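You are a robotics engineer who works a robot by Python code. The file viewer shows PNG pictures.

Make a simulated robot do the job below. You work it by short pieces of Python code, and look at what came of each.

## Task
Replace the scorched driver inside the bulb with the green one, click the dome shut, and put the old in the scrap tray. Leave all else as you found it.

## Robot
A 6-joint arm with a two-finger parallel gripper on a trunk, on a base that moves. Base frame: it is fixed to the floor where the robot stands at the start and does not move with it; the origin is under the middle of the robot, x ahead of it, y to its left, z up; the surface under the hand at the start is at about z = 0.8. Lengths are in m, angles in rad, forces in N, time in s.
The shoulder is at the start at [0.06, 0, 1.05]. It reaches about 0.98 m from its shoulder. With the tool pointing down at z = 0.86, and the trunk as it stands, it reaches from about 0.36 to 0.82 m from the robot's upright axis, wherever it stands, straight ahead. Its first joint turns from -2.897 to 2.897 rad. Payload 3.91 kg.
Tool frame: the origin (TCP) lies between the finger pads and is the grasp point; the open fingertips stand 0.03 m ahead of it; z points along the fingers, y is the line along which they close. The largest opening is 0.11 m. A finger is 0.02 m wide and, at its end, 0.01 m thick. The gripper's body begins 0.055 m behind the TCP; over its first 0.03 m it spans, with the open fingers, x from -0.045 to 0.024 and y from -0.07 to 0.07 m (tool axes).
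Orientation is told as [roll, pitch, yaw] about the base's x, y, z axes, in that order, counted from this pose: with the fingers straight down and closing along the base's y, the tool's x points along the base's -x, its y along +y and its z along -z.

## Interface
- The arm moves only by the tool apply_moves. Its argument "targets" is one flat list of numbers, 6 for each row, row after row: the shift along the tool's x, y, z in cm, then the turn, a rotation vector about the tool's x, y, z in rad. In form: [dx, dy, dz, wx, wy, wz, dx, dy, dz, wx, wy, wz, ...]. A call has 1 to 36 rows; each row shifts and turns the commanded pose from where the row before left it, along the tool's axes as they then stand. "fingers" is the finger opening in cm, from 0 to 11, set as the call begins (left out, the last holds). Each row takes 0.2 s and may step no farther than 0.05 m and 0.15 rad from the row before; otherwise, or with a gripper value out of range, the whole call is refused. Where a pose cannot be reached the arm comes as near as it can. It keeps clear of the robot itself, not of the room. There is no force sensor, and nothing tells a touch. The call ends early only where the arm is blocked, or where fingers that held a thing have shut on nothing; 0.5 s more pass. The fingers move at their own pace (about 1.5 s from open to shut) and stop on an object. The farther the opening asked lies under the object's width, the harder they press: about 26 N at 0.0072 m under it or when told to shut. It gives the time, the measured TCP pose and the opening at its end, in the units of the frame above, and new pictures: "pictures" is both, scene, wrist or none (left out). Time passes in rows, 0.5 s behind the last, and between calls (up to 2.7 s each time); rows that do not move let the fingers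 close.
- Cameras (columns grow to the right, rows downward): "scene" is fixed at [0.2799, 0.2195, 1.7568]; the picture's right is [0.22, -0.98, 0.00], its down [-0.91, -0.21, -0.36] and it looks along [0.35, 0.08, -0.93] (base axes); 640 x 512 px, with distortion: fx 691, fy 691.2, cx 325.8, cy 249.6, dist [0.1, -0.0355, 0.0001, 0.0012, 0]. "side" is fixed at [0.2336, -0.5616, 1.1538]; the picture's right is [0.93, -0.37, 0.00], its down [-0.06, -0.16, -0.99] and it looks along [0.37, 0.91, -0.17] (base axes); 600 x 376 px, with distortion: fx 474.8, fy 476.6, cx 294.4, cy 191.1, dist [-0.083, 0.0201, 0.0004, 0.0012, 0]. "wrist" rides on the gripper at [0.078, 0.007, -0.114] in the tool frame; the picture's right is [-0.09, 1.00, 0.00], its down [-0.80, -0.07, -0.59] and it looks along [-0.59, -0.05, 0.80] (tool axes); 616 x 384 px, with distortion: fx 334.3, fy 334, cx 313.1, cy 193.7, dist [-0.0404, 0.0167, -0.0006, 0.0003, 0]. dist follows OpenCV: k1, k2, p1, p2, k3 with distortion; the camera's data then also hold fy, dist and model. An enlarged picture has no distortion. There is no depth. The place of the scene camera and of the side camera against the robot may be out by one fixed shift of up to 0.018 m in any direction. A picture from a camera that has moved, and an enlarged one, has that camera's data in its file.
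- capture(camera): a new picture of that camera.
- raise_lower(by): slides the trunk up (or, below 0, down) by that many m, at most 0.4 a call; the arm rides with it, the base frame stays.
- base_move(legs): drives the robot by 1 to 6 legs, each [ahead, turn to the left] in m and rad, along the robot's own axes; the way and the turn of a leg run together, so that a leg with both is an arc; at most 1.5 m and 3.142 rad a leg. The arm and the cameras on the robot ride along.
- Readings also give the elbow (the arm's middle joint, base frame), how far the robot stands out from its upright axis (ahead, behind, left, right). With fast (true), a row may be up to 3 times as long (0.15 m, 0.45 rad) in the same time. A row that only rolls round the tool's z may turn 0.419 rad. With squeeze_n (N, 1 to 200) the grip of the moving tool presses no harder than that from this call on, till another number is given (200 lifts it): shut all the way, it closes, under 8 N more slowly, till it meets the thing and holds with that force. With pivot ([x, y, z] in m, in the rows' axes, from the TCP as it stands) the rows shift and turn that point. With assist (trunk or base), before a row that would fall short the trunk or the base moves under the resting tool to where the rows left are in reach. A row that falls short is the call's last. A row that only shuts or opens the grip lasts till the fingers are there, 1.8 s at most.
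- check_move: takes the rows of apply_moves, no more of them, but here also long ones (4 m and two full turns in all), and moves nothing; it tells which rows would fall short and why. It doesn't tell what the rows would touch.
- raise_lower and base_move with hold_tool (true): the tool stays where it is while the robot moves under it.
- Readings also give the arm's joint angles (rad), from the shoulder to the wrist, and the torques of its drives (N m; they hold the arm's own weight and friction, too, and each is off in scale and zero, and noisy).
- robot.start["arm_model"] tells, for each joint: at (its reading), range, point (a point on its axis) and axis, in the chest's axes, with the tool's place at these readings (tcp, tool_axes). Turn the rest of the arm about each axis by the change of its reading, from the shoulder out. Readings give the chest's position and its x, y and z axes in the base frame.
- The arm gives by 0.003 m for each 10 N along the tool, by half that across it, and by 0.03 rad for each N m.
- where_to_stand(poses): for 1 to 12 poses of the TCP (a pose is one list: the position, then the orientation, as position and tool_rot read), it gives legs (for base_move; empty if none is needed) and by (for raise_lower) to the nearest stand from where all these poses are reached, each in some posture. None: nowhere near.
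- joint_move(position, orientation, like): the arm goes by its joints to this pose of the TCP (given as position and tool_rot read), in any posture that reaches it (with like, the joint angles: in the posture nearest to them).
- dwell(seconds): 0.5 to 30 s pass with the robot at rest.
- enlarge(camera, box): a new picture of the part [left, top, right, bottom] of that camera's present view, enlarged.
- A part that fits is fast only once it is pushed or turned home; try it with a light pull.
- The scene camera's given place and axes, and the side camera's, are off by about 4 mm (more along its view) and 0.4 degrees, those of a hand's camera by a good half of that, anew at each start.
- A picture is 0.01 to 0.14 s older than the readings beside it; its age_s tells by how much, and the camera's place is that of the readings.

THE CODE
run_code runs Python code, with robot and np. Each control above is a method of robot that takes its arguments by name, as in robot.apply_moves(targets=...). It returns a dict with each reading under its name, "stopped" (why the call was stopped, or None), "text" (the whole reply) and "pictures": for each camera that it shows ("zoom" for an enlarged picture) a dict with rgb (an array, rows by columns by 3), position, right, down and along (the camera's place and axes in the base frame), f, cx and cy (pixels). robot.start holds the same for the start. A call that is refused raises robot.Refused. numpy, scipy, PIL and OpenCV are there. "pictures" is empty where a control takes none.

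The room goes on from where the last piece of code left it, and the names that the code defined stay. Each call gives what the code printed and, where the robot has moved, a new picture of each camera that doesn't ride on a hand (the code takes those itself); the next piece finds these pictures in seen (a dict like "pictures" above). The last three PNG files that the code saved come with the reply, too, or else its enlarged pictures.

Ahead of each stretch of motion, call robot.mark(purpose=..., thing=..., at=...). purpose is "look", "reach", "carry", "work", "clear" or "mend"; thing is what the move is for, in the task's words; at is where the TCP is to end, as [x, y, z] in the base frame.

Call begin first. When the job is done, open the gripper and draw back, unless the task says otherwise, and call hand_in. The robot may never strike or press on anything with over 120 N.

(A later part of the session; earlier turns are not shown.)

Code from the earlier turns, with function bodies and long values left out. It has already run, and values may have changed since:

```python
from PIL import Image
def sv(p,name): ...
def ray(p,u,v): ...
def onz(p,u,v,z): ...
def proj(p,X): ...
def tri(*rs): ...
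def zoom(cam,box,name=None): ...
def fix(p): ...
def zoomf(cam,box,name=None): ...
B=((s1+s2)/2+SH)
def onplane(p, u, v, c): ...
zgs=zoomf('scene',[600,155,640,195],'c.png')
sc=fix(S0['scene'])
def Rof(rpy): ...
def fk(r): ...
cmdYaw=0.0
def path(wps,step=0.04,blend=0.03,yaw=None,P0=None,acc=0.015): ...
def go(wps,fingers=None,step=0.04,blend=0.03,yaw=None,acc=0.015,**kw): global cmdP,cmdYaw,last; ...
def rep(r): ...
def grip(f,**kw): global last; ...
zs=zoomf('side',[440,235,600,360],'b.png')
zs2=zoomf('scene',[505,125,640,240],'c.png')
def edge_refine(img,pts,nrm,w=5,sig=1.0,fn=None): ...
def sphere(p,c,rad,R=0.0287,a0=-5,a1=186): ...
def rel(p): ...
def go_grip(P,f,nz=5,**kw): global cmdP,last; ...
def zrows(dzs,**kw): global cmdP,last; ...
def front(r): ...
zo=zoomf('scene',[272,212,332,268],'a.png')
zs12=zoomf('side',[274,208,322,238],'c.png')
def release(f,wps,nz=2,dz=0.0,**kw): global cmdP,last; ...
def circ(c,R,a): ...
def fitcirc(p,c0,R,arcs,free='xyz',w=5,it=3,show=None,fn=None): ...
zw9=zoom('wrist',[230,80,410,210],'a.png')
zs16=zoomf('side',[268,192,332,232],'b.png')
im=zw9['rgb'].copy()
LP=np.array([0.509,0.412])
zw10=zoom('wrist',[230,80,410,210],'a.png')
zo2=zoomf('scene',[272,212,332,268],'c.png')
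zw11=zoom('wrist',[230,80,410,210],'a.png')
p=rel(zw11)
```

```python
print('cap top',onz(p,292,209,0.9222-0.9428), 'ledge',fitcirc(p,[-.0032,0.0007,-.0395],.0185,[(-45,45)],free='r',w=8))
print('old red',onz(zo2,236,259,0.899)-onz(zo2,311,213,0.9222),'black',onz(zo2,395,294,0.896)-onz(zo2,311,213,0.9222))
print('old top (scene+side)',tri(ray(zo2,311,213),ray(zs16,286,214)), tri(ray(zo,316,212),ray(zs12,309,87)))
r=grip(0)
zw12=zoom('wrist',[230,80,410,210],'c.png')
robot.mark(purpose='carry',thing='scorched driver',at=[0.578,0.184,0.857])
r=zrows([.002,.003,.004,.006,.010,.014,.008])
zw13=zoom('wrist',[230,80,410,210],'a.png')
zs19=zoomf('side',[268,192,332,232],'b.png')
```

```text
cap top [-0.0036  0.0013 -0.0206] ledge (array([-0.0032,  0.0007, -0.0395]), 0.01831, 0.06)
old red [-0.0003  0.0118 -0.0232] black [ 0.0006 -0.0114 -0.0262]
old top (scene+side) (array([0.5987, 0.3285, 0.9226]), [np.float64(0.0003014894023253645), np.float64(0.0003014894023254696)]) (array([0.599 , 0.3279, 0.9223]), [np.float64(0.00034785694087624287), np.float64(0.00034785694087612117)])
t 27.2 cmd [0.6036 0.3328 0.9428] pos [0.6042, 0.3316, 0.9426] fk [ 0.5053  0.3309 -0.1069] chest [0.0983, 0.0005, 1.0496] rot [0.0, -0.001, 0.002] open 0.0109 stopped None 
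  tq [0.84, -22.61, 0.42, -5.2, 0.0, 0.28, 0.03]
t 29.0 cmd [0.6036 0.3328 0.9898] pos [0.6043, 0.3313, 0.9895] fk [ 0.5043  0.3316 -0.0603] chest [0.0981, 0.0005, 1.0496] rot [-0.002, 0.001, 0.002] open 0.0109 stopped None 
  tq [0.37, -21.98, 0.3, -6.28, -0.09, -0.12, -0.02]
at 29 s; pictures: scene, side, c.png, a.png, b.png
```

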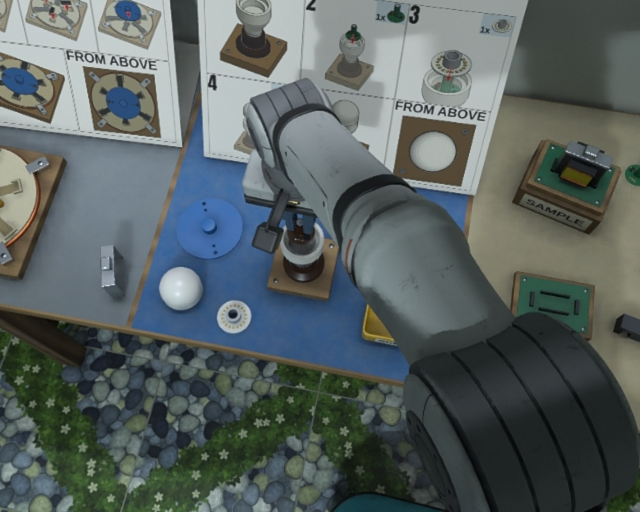

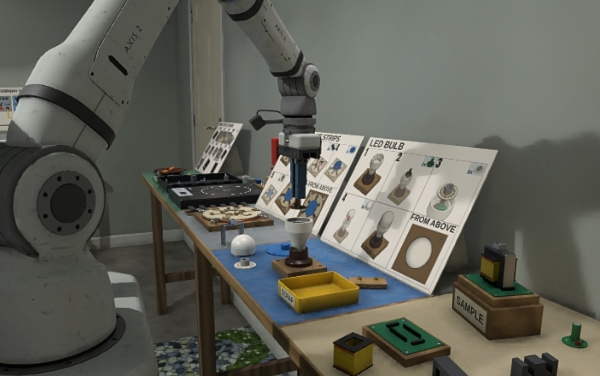

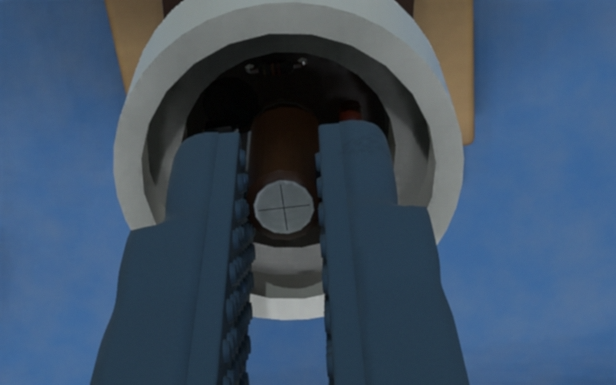

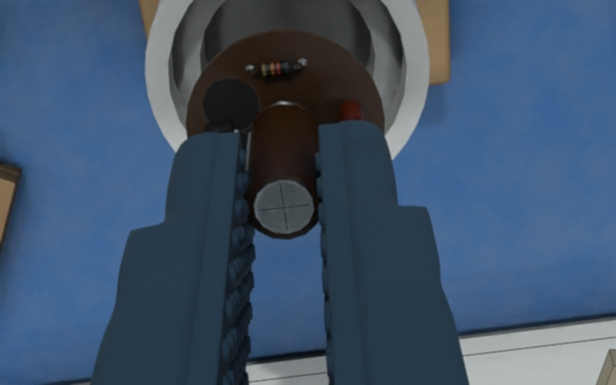

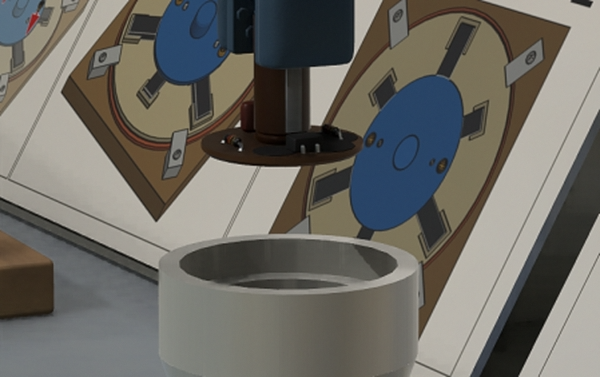

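```python
print(onplane(zs19,201,143,B),onplane(zs19,364,143,B),[onplane(zs19,283,v,front(.018)) for v in (160,166)])
p=rel(zw13); im=zw13['rgb'].copy()
print('cap top',onz(p,284,206,-.0206))
print('disc',fitcirc(p,[-.0038,0,-.0495],.018,[(105,255)],free='xy',w=8,show=im),fitcirc(p,[-.0038,0,-.0495],.018,[(105,255)],free='xyr',w=8))
print('rim out',fitcirc(p,[-.003,0.001,-.0785],.0288,[(45,110),(250,310)],free='xy',w=8,show=im))
Image.fromarray(im).save('a.png')
zt1=zoomf('side',[270,262,366,322],'b.png')
zt2=fix(zoom('scene',[210,295,260,340],'c.png'))
```

```text
(-0.0194, 0.9385) (0.0164, 0.9386) [(-0.0014, 0.9386), (-0.0014, 0.9373)]
cap top [-0.0043  0.0001 -0.0206]
disc (array([-0.0038,  0.0002, -0.0495]), 0.018, 0.125) (array([-0.0043,  0.0002, -0.0495]), 0.0176, 0.046)
rim out (array([-0.0015,  0.0004, -0.0785]), 0.0288, 0.103)
at 29 s; pictures: a.png, b.png, c.png
```

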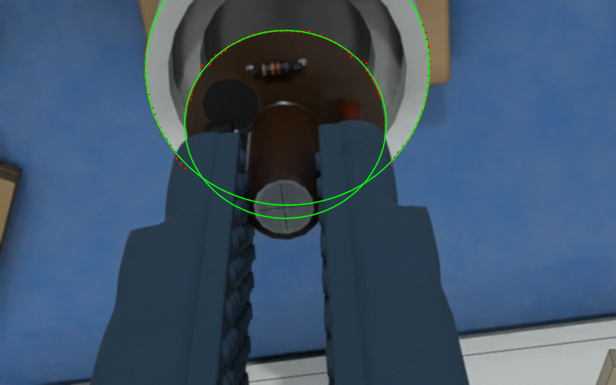

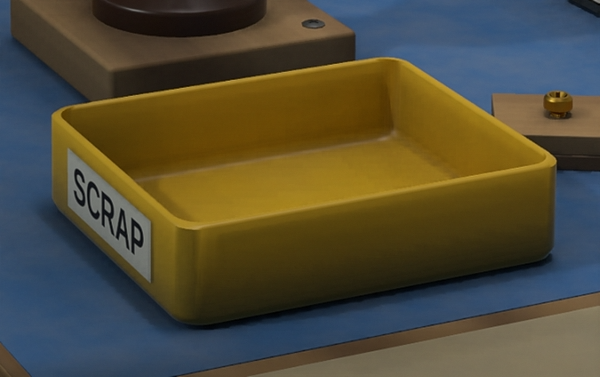

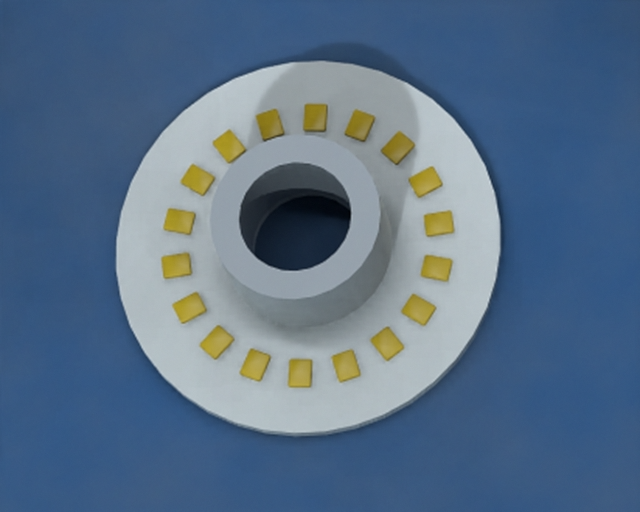

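```python
cc=np.array([0.626,0.227,0]); print(onplane(zt1,388,60,cc),onplane(zt1,392,133,cc))
cc=np.array([0.516,0.127,0]); print(onplane(zt1,188,227,cc),onplane(zt1,188,326,cc))
TP=np.array([0.580,0.183])
robot.mark(purpose='carry',thing='scorched driver',at=[*TP,0.856])
r=go([[*TP,0.985],[*TP,0.856]],step=0.04,blend=0.07,acc=0.008)
zw14=zoom('wrist',[230,80,410,210],'a.png')
zs20=zoomf('side',[270,262,366,322],'b.png')
zo3=zoomf('scene',[272,212,332,268],'c.png')
```

```text
(0.0012, 0.8295) (0.0028, 0.8058)
(0.0025, 0.8306) (0.0026, 0.8026)
t 31.6 cmd [0.58  0.183 0.856] pos [0.5797, 0.1818, 0.8558] fk [ 0.4821  0.1818 -0.1942] chest [0.0983, 0.0005, 1.0496] rot [-0.002, 0.001, 0.002] open 0.0109 stopped None 
  tq [1.2, -20.67, 0.43, -3.91, -0.06, -0.1, -0.15]
at 32 s; pictures: scene, side, a.png, b.png, c.png
```

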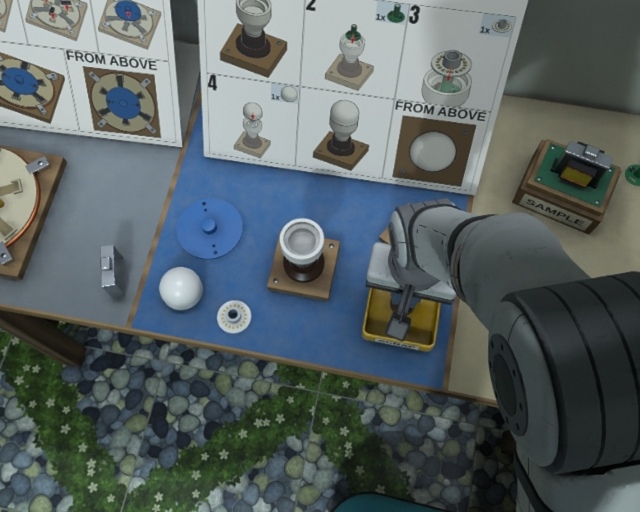

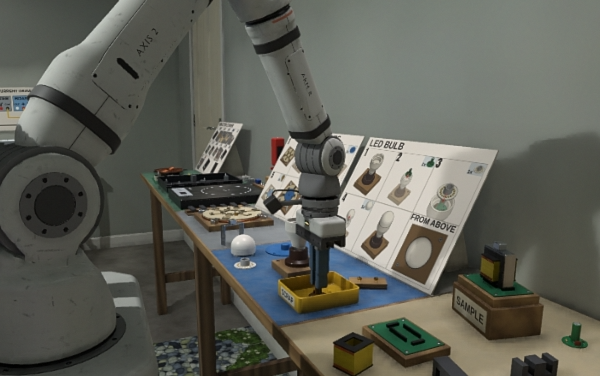

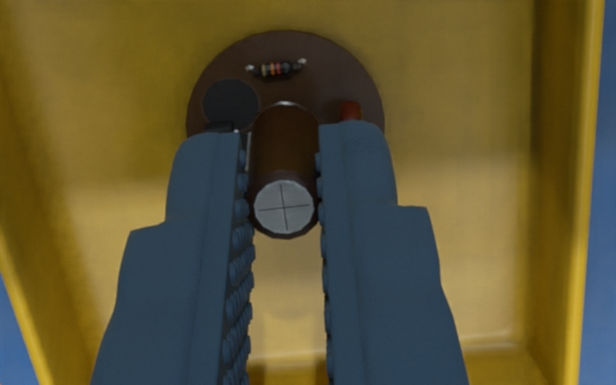

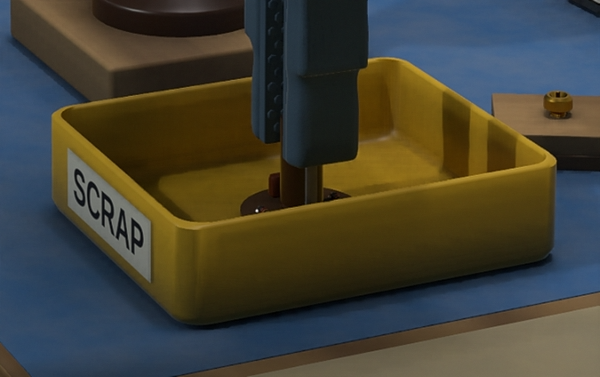

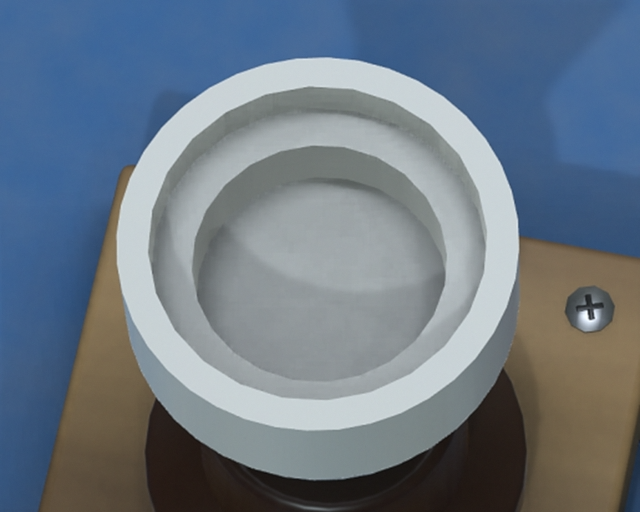

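```python
print('clip top near corners',tri(ray(zs2,478,194),ray(zs,289,61)),tri(ray(zs2,497,149),ray(zs,321,58)))
print('block corners',tri(ray(zs2,531,193),ray(zs,394,181)),tri(ray(zs2,449,397),ray(zs,255,190)))
for uv in [(505,95),(570,105),(639,115)]: print('far edge',onz(sc,*uv,0.8))
for uv in [(430,197),(598,265)]: print('far edge side',onz(zs,*uv,0.8))
Gs=onz(zgs,638,140,0.8325);print('G scene',Gs)
bk=onz(zgs,468,180,0.8055)-Gs;print('black',bk,np.degrees(np.arctan2(bk[1],bk[0])))
zwall=zoomf('side',[440,130,600,376],'a.png')
zwall2=zoomf('scene',[460,0,640,200],'b.png')
```

```text
clip top near corners (array([ 0.7823, -0.0436,  0.9207]), [np.float64(0.0015586037655993669), np.float64(0.0015586037655992778)]) (array([ 0.7988, -0.048 ,  0.9214]), [np.float64(0.0020912040255571776), np.float64(0.002091204025557213)])
block corners (array([ 0.8221, -0.0791,  0.8624]), [np.float64(0.0017783768399573672), np.float64(0.001778376839957146)]) (array([ 0.7467, -0.0605,  0.8616]), [np.float64(0.002951467163753146), np.float64(0.002951467163753191)])
far edge [0.9495 0.0856 0.8   ]
far edge [ 0.9521 -0.0146  0.8   ]
far edge [ 0.9555 -0.1179  0.8   ]
far edge side [0.9579 0.0033 0.8   ]
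far edge side [ 0.9627 -0.0973  0.8   ]
G scene [ 0.8494 -0.1218  0.8325]
black [ 0.0072  0.0088 -0.027 ] 50.89216005542415
at 32 s; pictures: a.png, b.png
```

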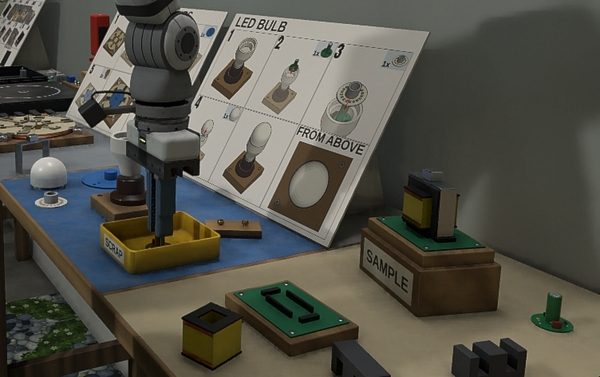

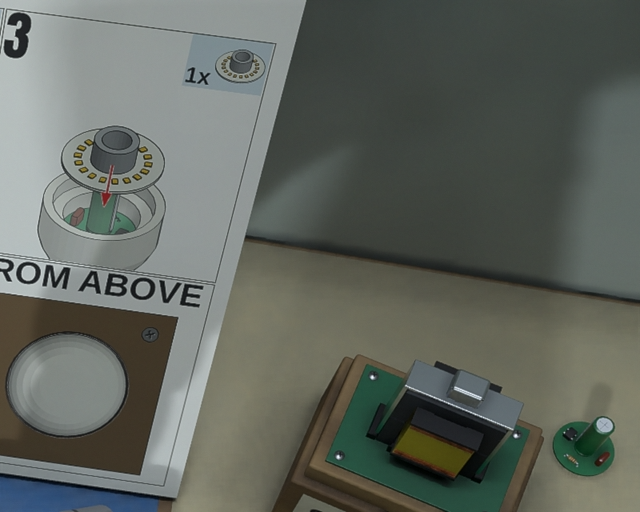

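```python
robot.mark(purpose='clear',thing='scorched driver',at=[*TP,0.885])
r=release(3.0,[[*TP,0.885]],nz=2,dz=-0.0005)
GP=np.array([0.855,-0.122])
wps=[[*TP,1.0],[*GP,1.0],[*GP,0.878]]
rows,_,_=path(wps,0.045,[0.09,0.04],np.pi/2,acc=0.012)
ck=robot.check_move(targets=rows)['text']; print(len(rows)//6,np.abs(np.array(rows).reshape(-1,6)[:,5]).max(),ck)
if 'every row' in ck:
    robot.mark(purpose='reach',thing='green driver',at=[*GP,0.853])
    r=go(wps,step=0.045,blend=[0.09,0.04],yaw=np.pi/2,acc=0.012)
    zw15=zoom('wrist',[230,60,410,190],'a.png')
    zs21=zoomf('side',[520,285,600,355],'b.png')
    zs22=zoomf('side',[270,262,366,322],'c.png')
```

```text
t 33.5 cmd [0.58  0.183 0.885] pos [0.5791, 0.1815, 0.8854] fk [ 0.4809  0.1817 -0.1646] chest [0.0983, 0.0006, 1.0496] rot [-0.002, 0.001, 0.002] open 0.03 stopped None 
  tq [0.97, -19.12, 0.7, -4.77, -0.02, 0.04, -0.08]
17 0.11061945963344355 every row is in reach
t 37.4 cmd [ 0.855 -0.122  0.878] pos [0.8552, -0.1237, 0.8781] fk [ 0.7557 -0.1238 -0.1727] chest [0.0983, 0.0004, 1.0496] rot [0.003, -0.001, 1.568] open 0.03 stopped None 
  tq [0.18, -30.74, 0.44, -6.79, -0.04, -0.12, -0.07]
at 37 s; pictures: scene, side, a.png, b.png, c.png
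```

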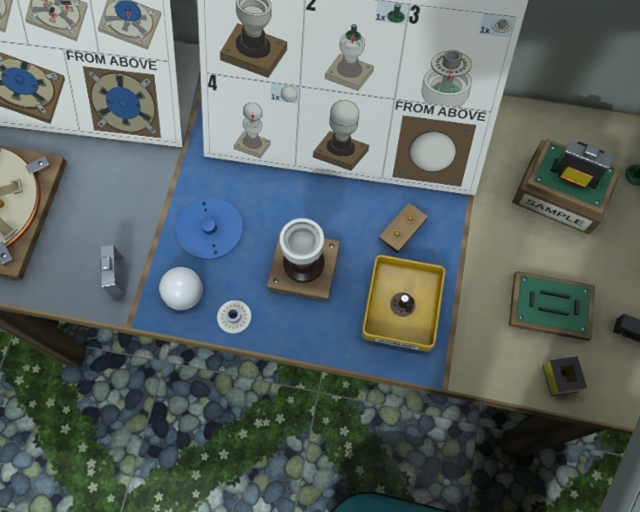

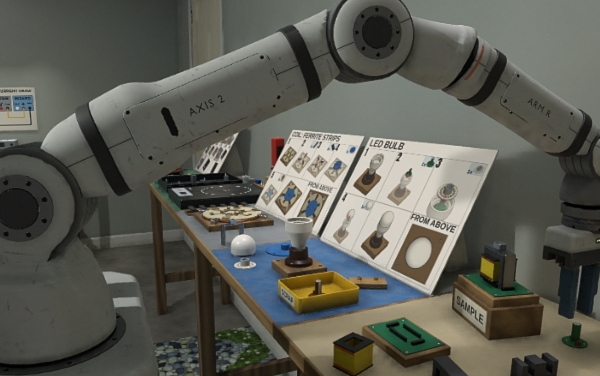

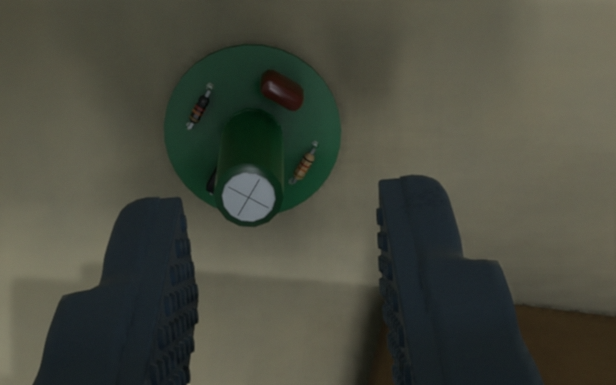

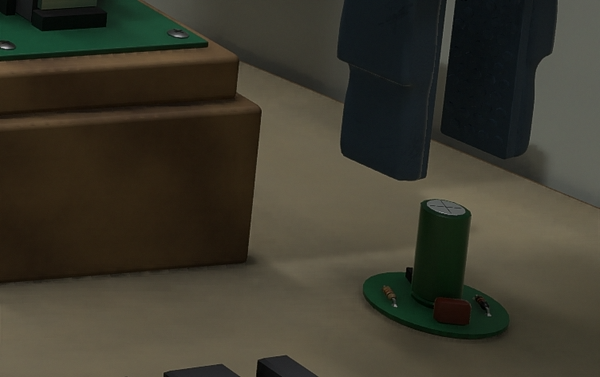

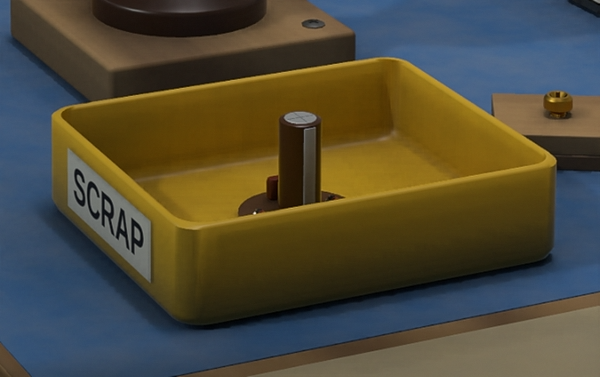

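```python
p=rel(zw15); im=zw15['rgb'].copy()
for z in (-.044,-.0455,-.047): print('cap top',onz(p,248,197,z))
c0=onz(p,248,197,-.0455)
for z in (-.0745,-.076,-.0775):
    print('disc',fitcirc(p,[c0[0],c0[1],z],.0178,[(30,330)],free='xyr',w=8,show=im if z==-.076 else None))
print('top',fitcirc(p,c0,.0047,[(0,360)],free='xyr',w=4,show=im))
print('old top',fitcirc(rel(zw14),[-.0043,0,-.0206],.0047,[(0,360)],free='xyr',w=4))
print('old disc',fitcirc(rel(zw14),[-.0038,0,-.0512],.0178,[(105,255)],free='xyr',w=6))
Image.fromarray(im).save('a.png')
```

```text
cap top [-0.0054 -0.0061 -0.044 ]
cap top [-0.0047 -0.0063 -0.0455]
cap top [-0.004  -0.0064 -0.047 ]
disc (array([-0.0048, -0.0063, -0.0745]), 0.01775, 0.065)
disc (array([-0.0042, -0.0065, -0.076 ]), 0.01789, 0.063)
disc (array([-0.0037, -0.0066, -0.0775]), 0.01804, 0.064)
top (array([-0.0047, -0.0063, -0.0455]), 0.00461, 0.039)
old top (array([-0.0041,  0.    , -0.0206]), 0.00468, 0.04)
old disc (array([-0.0037,  0.0002, -0.0512]), 0.01768, 0.035)
at 37 s; pictures: a.png
```

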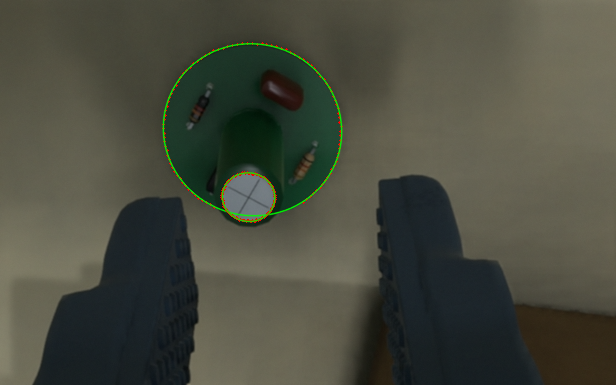

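```python
GP=np.array([0.8613,-0.1238])
robot.mark(purpose='reach',thing='green driver',at=[*GP,0.854])
r=go([[*GP,0.866],[*GP,0.854]],step=0.01,blend=0.006,acc=0.005)
zw16=zoom('wrist',[230,80,410,210],'c.png')
c,R_,e=fitcirc(rel(zw16),[-.0035,0,-.0206],.0047,[(0,360)],free='xyr',w=10); print('top',c,R_,e)
if abs(c[1])<0.002 and abs(c[0]+.0032)<0.003 and e<0.1:
    r=grip(0)
    zw17=zoom('wrist',[230,80,410,210],'a.png')
    zs23=zoomf('side',[520,285,600,355],'b.png')
    print('top',fitcirc(rel(zw17),[c[0],0,-.0206],.0047,[(0,360)],free='xyr',w=6))
    print('disc',fitcirc(rel(zw17),[c[0],0,-.0512],.0177,[(105,255)],free='xyr',w=8))
```

```text
t 38.6 cmd [ 0.8613 -0.1238  0.854 ] pos [0.8621, -0.1239, 0.8544] fk [ 0.7629 -0.1243 -0.196 ] chest [0.0983, 0.0004, 1.0496] rot [0.003, -0.001, 1.568] open 0.03 stopped None 
  tq [1.16, -31.86, 0.66, -6.74, -0.02, -0.17, -0.09]
top [-0.0053  0.0005 -0.0206] 0.00455 0.035
t 39.4 cmd [ 0.8613 -0.1238  0.854 ] pos [0.8623, -0.124, 0.8544] fk [ 0.7629 -0.1243 -0.196 ] chest [0.0983, 0.0004, 1.0496] rot [0.003, -0.001, 1.568] open 0.0111 stopped None 
  tq [0.78, -30.73, 0.35, -7.16, 0.0, 0.02, -0.04]
top (array([-0.0051,  0.0002, -0.0206]), 0.00455, 0.036)
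disc (array([-0.0047, -0.0001, -0.0512]), 0.01746, 0.033)
at 39 s; pictures: scene, side, c.png, a.png, b.png
```

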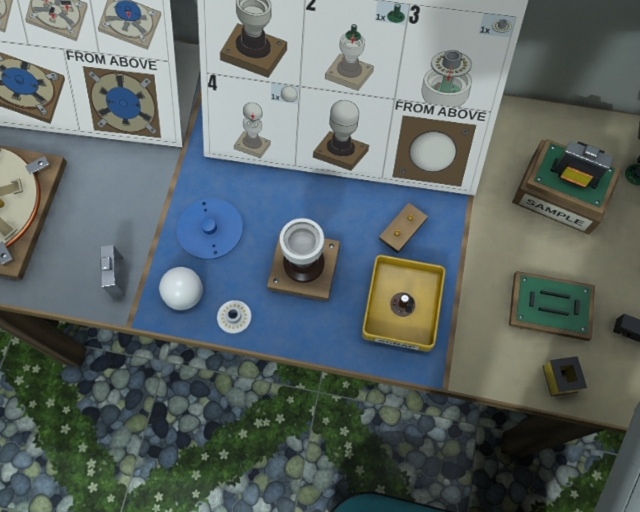

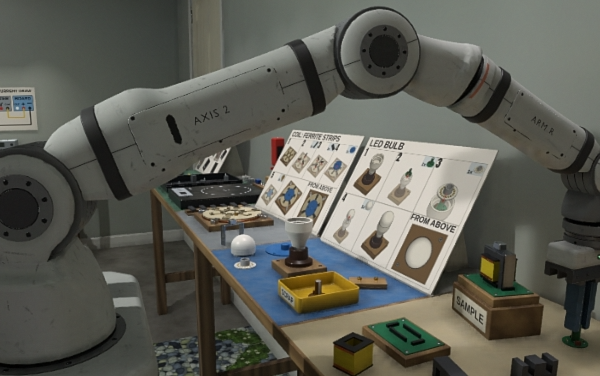

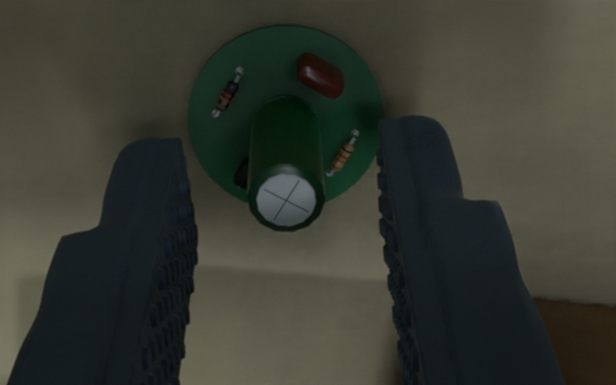

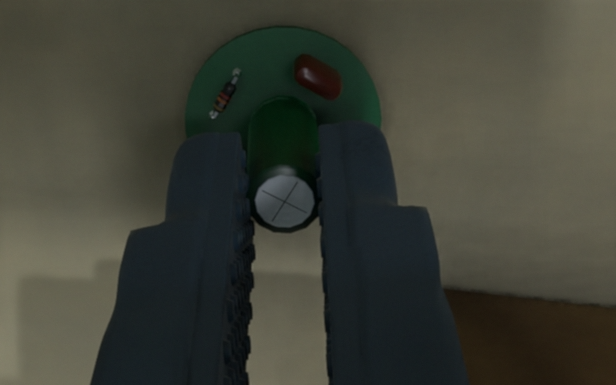

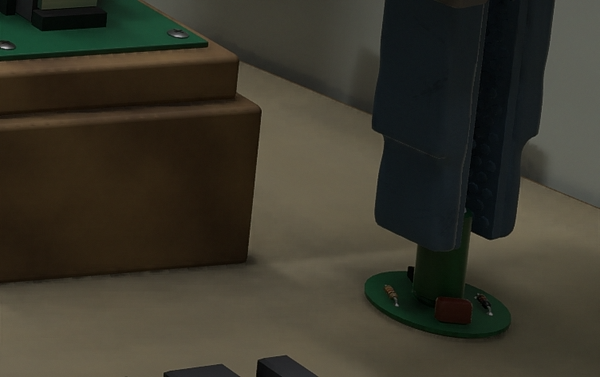

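```python
YI=np.radians(-48)
H=np.array([0.6043,0.3321])
def path2(wps,yaw,f0,f1,**kw):
    # as path(), but the turn is made only between fractions f0..f1 of the way
    rows,Pn,_=path(wps,**kw); a=np.array(rows).reshape(-1,6)
    d=(Rof([0,0,cmdYaw])@a[:,:3].T).T; s=np.cumsum(np.linalg.norm(d,axis=1)); s/=s[-1]
    Y=cmdYaw+(yaw-cmdYaw)*np.clip((s-f0)/(f1-f0),0,1); out=[];y=cmdYaw
    for dd,yy in zip(d,Y): out+=[*(Rof([0,0,y]).T@dd),0,0,-(yy-y)]; y=yy
    return [float(x) for x in out],Pn
rows,Pn=path2([[*GP,1.02],[0.69,0.08,1.02],[*H,1.005],[*H,0.970]],YI,0.12,0.95,step=0.038,blend=[0.04,0.12,0.025],acc=0.01)
mx=np.abs(np.array(rows).reshape(-1,6)[:,5]).max(); ck=robot.check_move(targets=rows)['text']; print(len(rows)//6,mx,ck)
if 'every row' in ck and mx<0.15:
    robot.mark(purpose='carry',thing='green driver',at=[*H,0.944])
    r=robot.apply_moves(targets=rows); cmdP=Pn.copy(); cmdYaw=YI; last=r; rep(r)
    zw18=zoom('wrist',[220,50,420,200],'a.png')
    zs24=zoomf('side',[270,198,326,234],'b.png')
    zo4=zoomf('scene',[272,205,332,261],'c.png')
```

```text
22 0.1522508678350376 every row is in reach
at 39 s; pictures: scene, side
```

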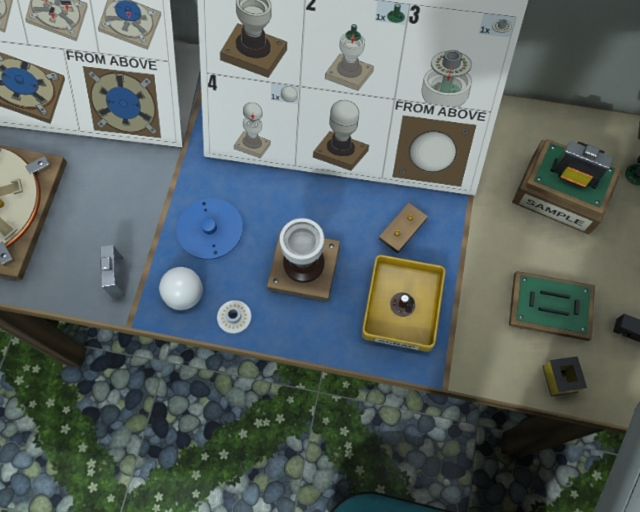

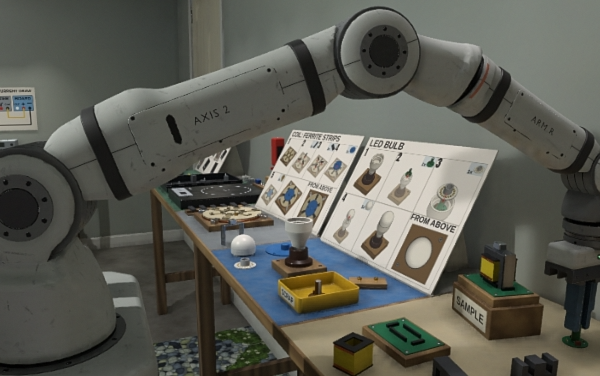

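```python
rows,Pn=path2([[*GP,1.02],[0.69,0.08,1.02],[*H,1.005],[*H,0.970]],YI,0.12,0.95,step=0.036,blend=[0.04,0.12,0.025],acc=0.01)
mx=np.abs(np.array(rows).reshape(-1,6)[:,5]).max(); ck=robot.check_move(targets=rows)['text']; print(len(rows)//6,mx,ck)
if 'every row' in ck and mx<0.15:
    robot.mark(purpose='carry',thing='green driver',at=[*H,0.944])
    r=robot.apply_moves(targets=rows); cmdP=Pn.copy(); cmdYaw=YI; last=r; rep(r)
    zw18=zoom('wrist',[220,50,420,200],'a.png')
    zs24=zoomf('side',[270,198,326,234],'b.png')
    zo4=zoomf('scene',[272,205,332,261],'c.png')
```

```text
23 0.14338652930542262 every row is in reach
t 44.5 cmd [0.6043 0.3321 0.97  ] pos [0.6048, 0.3322, 0.9691] fk [ 0.5058  0.3321 -0.0803] chest [0.0982, 0.0005, 1.0496] rot [0.0, -0.002, -0.839] open 0.0111 stopped None 
  tq [0.89, -22.05, 0.64, -6.3, -0.03, 0.06, -0.1]
at 45 s; pictures: scene, side, a.png, b.png, c.png
```

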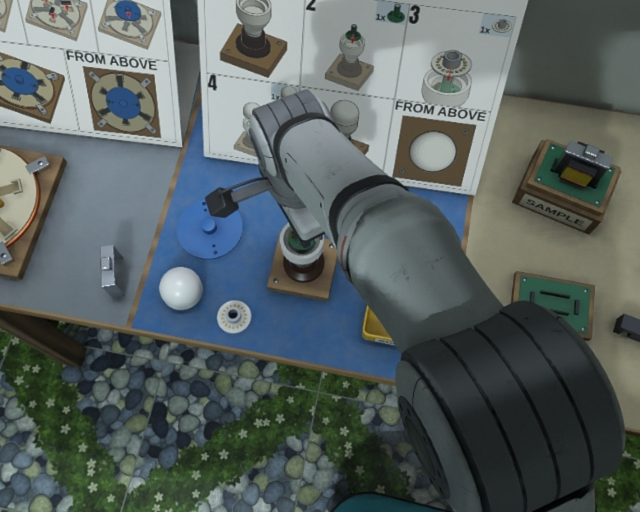

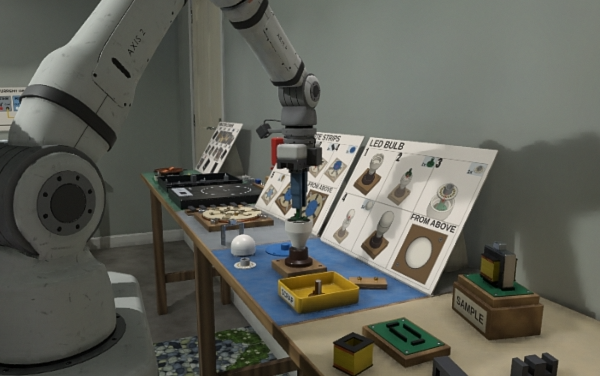

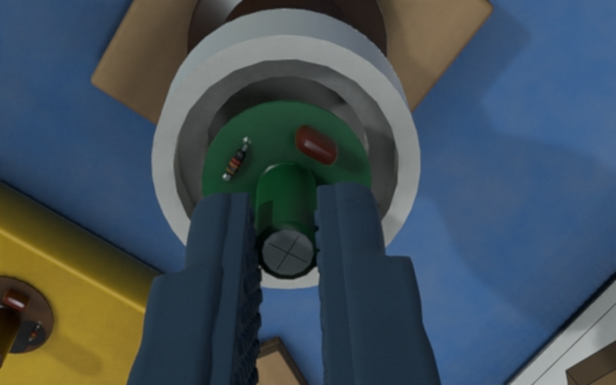

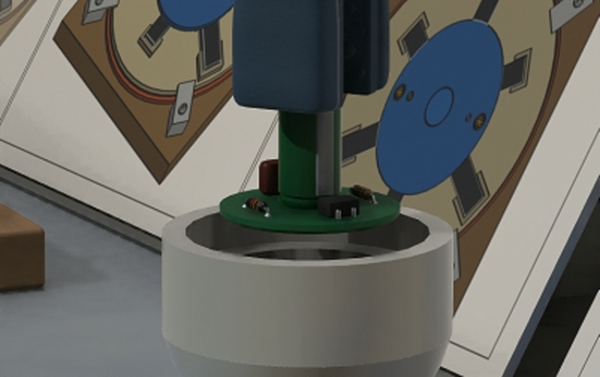

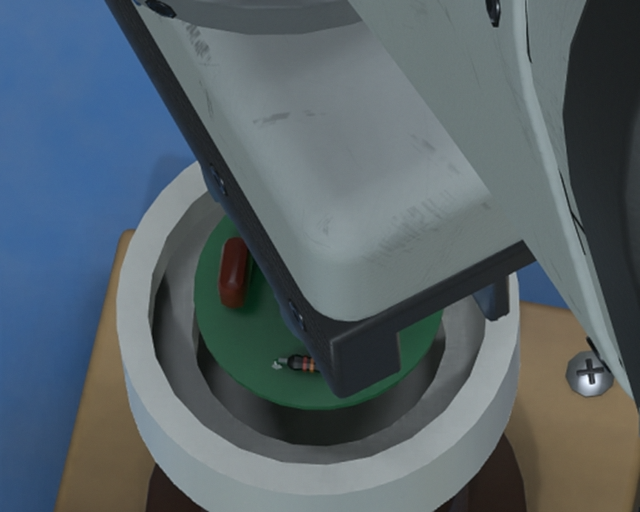

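```python
p=rel(zw18); im=zw18['rgb'].copy()
print('wrist disc',fitcirc(p,[-.0044,0,-.0522],.0177,[(105,255)],free='xyr',w=6,show=im))
print('wrist rim in',fitcirc(p,[-.004,0,-.0587],.0241,[(75,285)],free='xyr',w=8,show=im))
print('wrist rim out',fitcirc(p,[-.004,0,-.0587],.0288,[(55,305)],free='xyr',w=8,show=im))
Image.fromarray(im).save('a.png')
im=zo4['rgb'].copy()
RIMsc=fitcirc(zo3,[B[0],B[1],.9113],.0288,[(0,360)],free='xyr',w=8);print('scene rim',RIMsc, fitcirc(zo3,[B[0],B[1],.9113],.0241,[(0,360)],free='xyr',w=8))
print('scene pocket',fitcirc(zo3,[*RIMsc[0][:2],.903],.0184,[(0,360)],free='zr',w=8))
print('scene disc',fitcirc(zo4,[B[0],B[1],.9178],.0177,[(80,280)],free='xyr',w=8,show=im))
Image.fromarray(im).save('b.png')
print('side disc',onplane(zs24,219,205,B),onplane(zs24,401,205,B),[onplane(zs24,310,v,front(.0178)) for v in (225,232)],'housing',onplane(zs24,161,235,B),onplane(zs24,454,235,B))
```

```text
wrist disc (array([-0.0039, -0.0002, -0.0522]), 0.01771, 0.084)
wrist rim in (array([-0.0035, -0.0004, -0.0587]), 0.02415, 0.051)
wrist rim out (array([-0.0035, -0.0004, -0.0587]), 0.0289, 0.048)
scene rim (array([0.5993, 0.328 , 0.9113]), 0.02849, 0.03) (array([0.5993, 0.328 , 0.9113]), 0.02389, 0.044)
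scene pocket (array([0.5993, 0.328 , 0.9033]), 0.01813, 0.04)
scene disc (array([0.5989, 0.3274, 0.9178]), 0.01768, 0.069)
side disc (-0.0177, 0.9165) (0.0182, 0.9166) [(0.0003, 0.9168), (0.0003, 0.9154)] housing (-0.0291, 0.9104) (0.0287, 0.9106)
at 45 s; pictures: a.png, b.png
```

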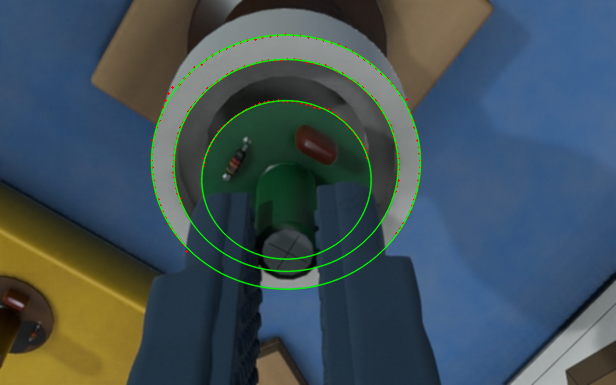

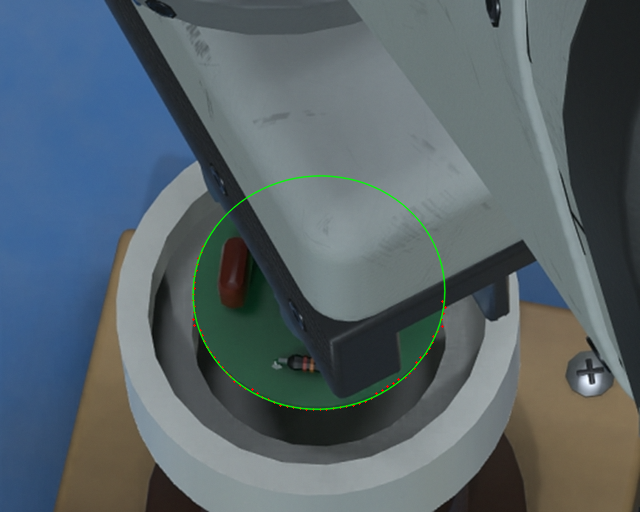

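```python
H=np.array([0.6042,0.3323])
robot.mark(purpose='carry',thing='green driver',at=[*H,0.9445])
r=go([[*H,0.9595]],step=0.005,acc=0.004)
def chk_drv(save=True):
    zw=zoom('wrist',[220,70,420,210]); p=rel(zw); im=zw['rgb'].copy()
    zr=0.9113-cmdP[2]+0.001
    print('wrist disc',fitcirc(p,[-.004,0,-.0522],.0177,[(115,245)],free='xy',w=5,show=im),'top',fitcirc(p,[-.0045,0,-.0216],.0046,[(0,360)],free='xy',w=5,show=im))
    print('wrist rim in',fitcirc(p,[-.004,0,zr],.0241,[(100,260)],free='xyr',w=8,show=im))
    print('wrist rim out',fitcirc(p,[-.004,0,zr],.0288,[(70,290)],free='xyr',w=8,show=im))
    Image.fromarray(im).save('a.png')
    zo=zoomf('scene',[272,212,332,268]); im=zo['rgb'].copy()
    print('scene disc',fitcirc(zo,[.5993,.328,cmdP[2]-.0532],.0177,[(80,280)],free='xy',w=6,show=im))
    sv(zo,'b.png')
    return zoomf('side',[274,206,322,236],'c.png')
zz=chk_drv()
```

```text
t 45.5 cmd [0.6042 0.3323 0.9595] pos [0.6051, 0.3314, 0.9598] fk [ 0.5064  0.3325 -0.0897] chest [0.0982, 0.0005, 1.0496] rot [-0.002, -0.002, -0.839] open 0.0111 stopped None 
  tq [0.84, -23.41, 0.56, -6.44, -0.01, -0.14, -0.07]
wrist disc (array([-0.0038, -0.0002, -0.0522]), 0.0177, 0.088) top (array([-0.0044,  0.0001, -0.0216]), 0.0046, 0.032)
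wrist rim in (array([-0.0047, -0.0005, -0.0472]), 0.0238, 0.04)
wrist rim out (array([-0.0046, -0.0005, -0.0472]), 0.02852, 0.046)
scene disc (array([0.6002, 0.3278, 0.9063]), 0.0177, 0.127)
at 45 s; pictures: scene, side, a.png, b.png, c.png
```

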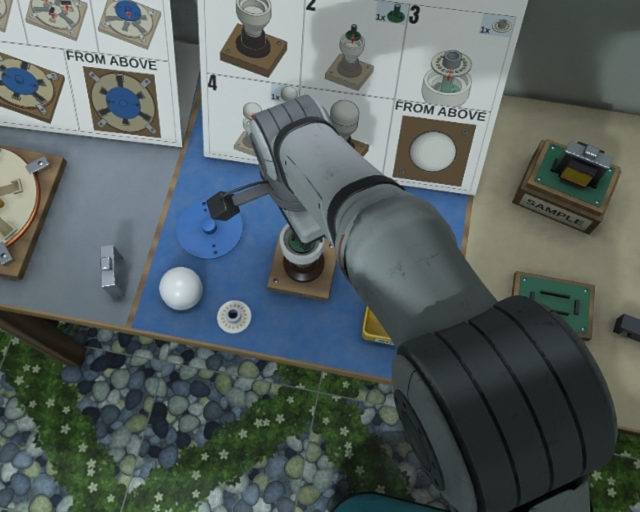

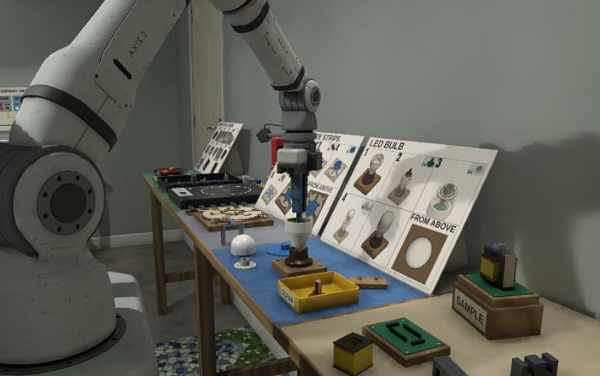

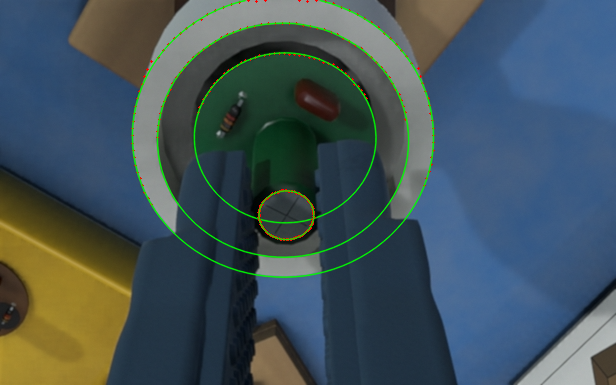

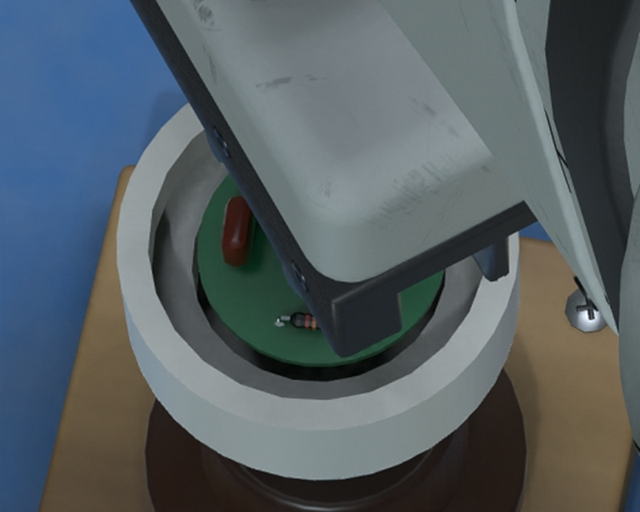

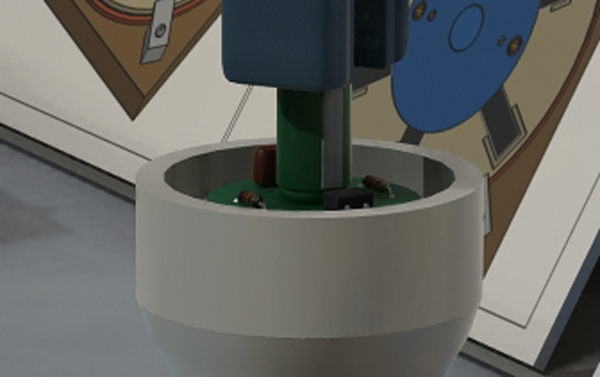

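```python
H=np.array([0.6035,0.3323])
robot.mark(purpose='carry',thing='green driver',at=[*H,0.9445])
r=go([[*H,0.9588],[*H,0.9445]],step=0.003,acc=0.001,blend=0.0002)
zw19=zoom('wrist',[230,80,410,210],'a.png'); zo5=zoomf('scene',[272,212,332,268],'b.png'); zs25=zoomf('side',[274,206,322,236],'c.png')
p=rel(zw19)
print('top',fitcirc(p,[-.0045,0,-.0216],.0046,[(0,360)],free='xyr',w=5))
print('wrist rim in',fitcirc(p,[-.004,0,.9113-cmdP[2]],.0241,[(-25,25),(115,245)],free='xyr',w=8))
```

```text
t 47.1 cmd [0.6035 0.3323 0.9445] pos [0.6036, 0.3318, 0.9462] fk [ 0.5055  0.3326 -0.1034] chest [0.0979, 0.0003, 1.0497] rot [0.0, -0.002, -0.839] open 0.0111 stopped None 
  tq [1.37, -21.32, 0.48, -5.25, 0.06, -0.2, -0.11]
top (array([-0.0044,  0.0002, -0.0216]), 0.0046, 0.033)
wrist rim in (array([-0.0037,  0.0002, -0.0332]), 0.02376, 0.04)
at 47 s; pictures: scene, side, a.png, b.png, c.png
```

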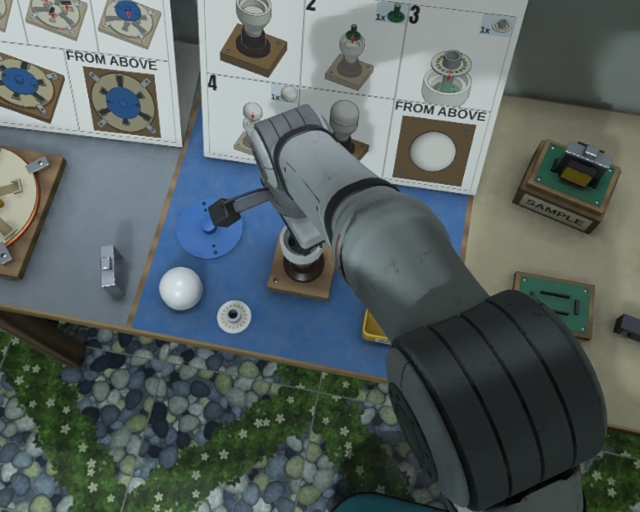

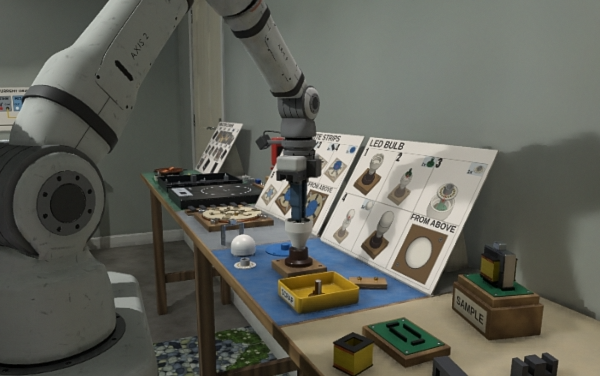

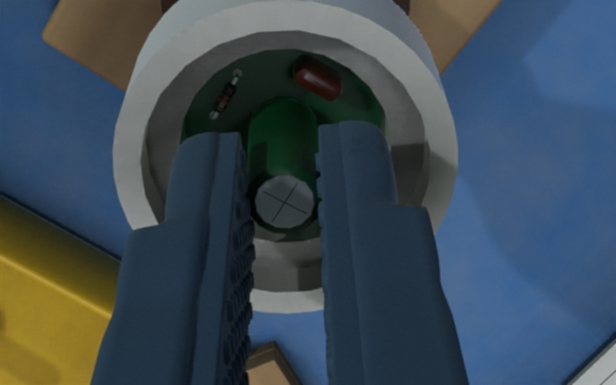

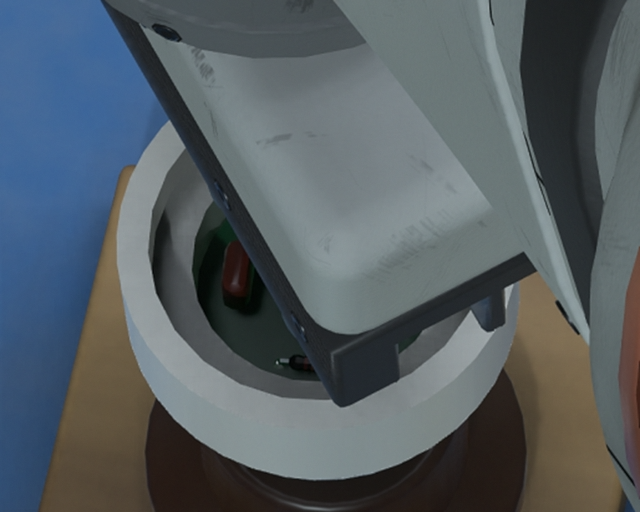

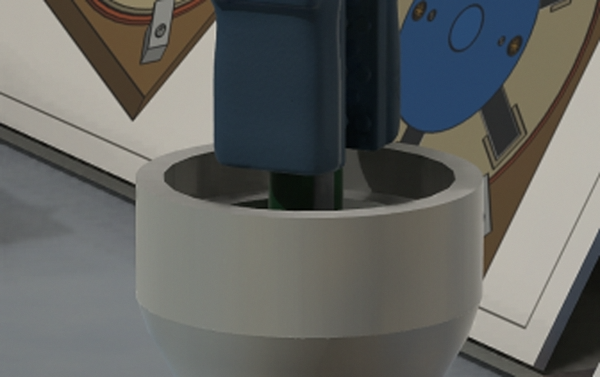

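```python
robot.mark(purpose='work',thing='green driver',at=[*H,0.942])
r=zrows([-.00125,-.00125])
zw20=zoom('wrist',[230,80,410,210],'a.png'); zs26=zoomf('side',[274,206,322,236],'c.png')
p=rel(zw20)
print('top',fitcirc(p,[-.0045,0,-.0216],.0046,[(0,360)],free='xyr',w=5))
print('wrist rim in',fitcirc(p,[-.004,0,-.0332],.0241,[(-25,25),(115,245)],free='xyr',w=8))
```

```text
t 47.7 cmd [0.6035 0.3323 0.942 ] pos [0.6035, 0.3317, 0.946] fk [ 0.5058  0.3321 -0.1041] chest [0.0975, 0.0001, 1.0497] rot [0.004, -0.001, -0.838] open 0.0111 stopped None 
  tq [0.92, -17.34, 0.32, -3.54, 0.05, -0.42, -0.04]
top (array([-0.0044,  0.0001, -0.0216]), 0.0046, 0.035)
wrist rim in (array([-0.0036,  0.0002, -0.0332]), 0.0238, 0.045)
at 48 s; pictures: scene, side, a.png, c.png
```

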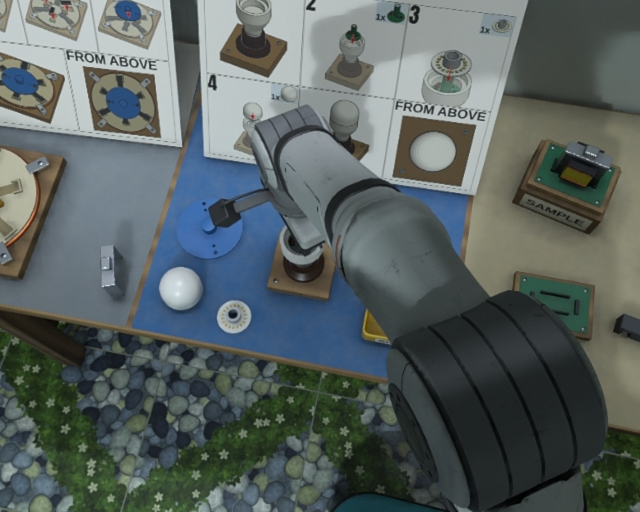

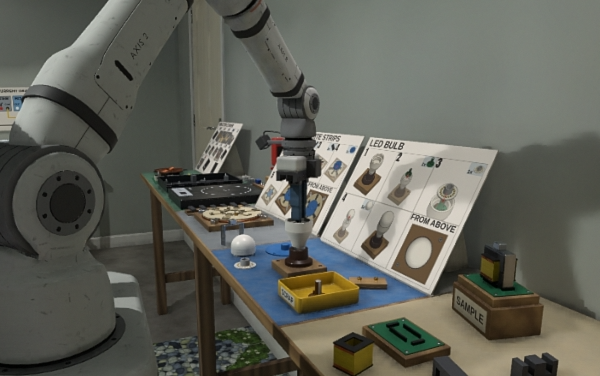

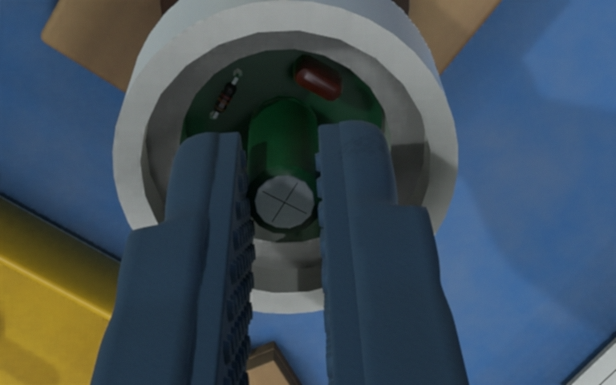

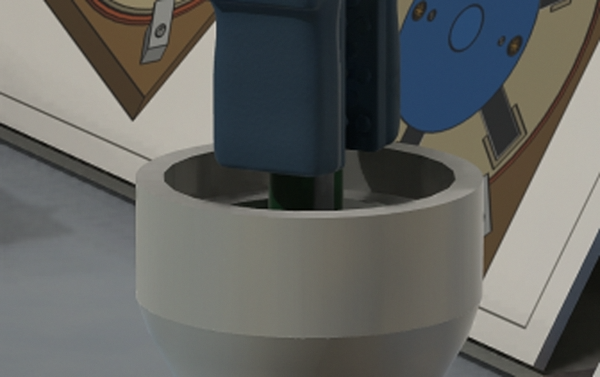

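```python
robot.mark(purpose='clear',thing='green driver',at=[*H,0.968])
r=release(3.2,[[*H,0.968]],nz=2,dz=0.003,acc=0.008)
LP2=np.array([0.5088,0.4118])
rows,Pn=path2([[0.58,0.352,0.985],[*LP2,0.975],[*LP2,0.8400]],0.0,0.0,0.55,step=0.024,blend=[0.02,0.05],acc=0.008)
mx=np.abs(np.array(rows).reshape(-1,6)[:,5]).max(); print(len(rows)//6,mx)
robot.mark(purpose='reach',thing='LED plate',at=[*LP2,0.84])
r=robot.apply_moves(targets=rows); cmdP=Pn.copy(); cmdYaw=0.0; last=r; rep(r)
zw21=zoom('wrist',[230,80,410,210],'a.png'); zo6=zoomf('scene',[272,212,332,268],'b.png'); zs27=zoomf('side',[274,208,322,238],'c.png')
p=rel(zw21)
print('collar',fitcirc(p,[-.0036,0,-.0248],.0104,[(0,360)],free='xyr',w=10))
print('plate',fitcirc(p,[-.0036,0,-.0378],.024,[(-25,25),(115,245)],free='xyr',w=10))
```

```text
t 49.3 cmd [0.6035 0.3323 0.968 ] pos [0.6034, 0.3308, 0.9679] fk [ 0.5046  0.3304 -0.082 ] chest [0.098, 0.0004, 1.0496] rot [0.002, 0.001, -0.838] open 0.0323 stopped None 
  tq [0.48, -21.62, 0.1, -6.65, -0.02, 0.0, 0.0]
13 0.13880848478441166
t 52.3 cmd [0.5088 0.4118 0.84  ] pos [0.5089, 0.4133, 0.8404] fk [ 0.4105  0.4111 -0.2105] chest [0.0981, 0.0005, 1.0496] rot [0.003, 0.001, 0.003] open 0.0323 stopped None 
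  tq [1.12, -24.31, 0.42, -4.78, 0.01, 0.07, -0.11]
collar (array([-0.0042, -0.    , -0.0248]), 0.01035, 0.075)
plate (array([-0.0043, -0.    , -0.0378]), 0.02381, 0.078)
at 52 s; pictures: scene, side, a.png, b.png, c.png
```

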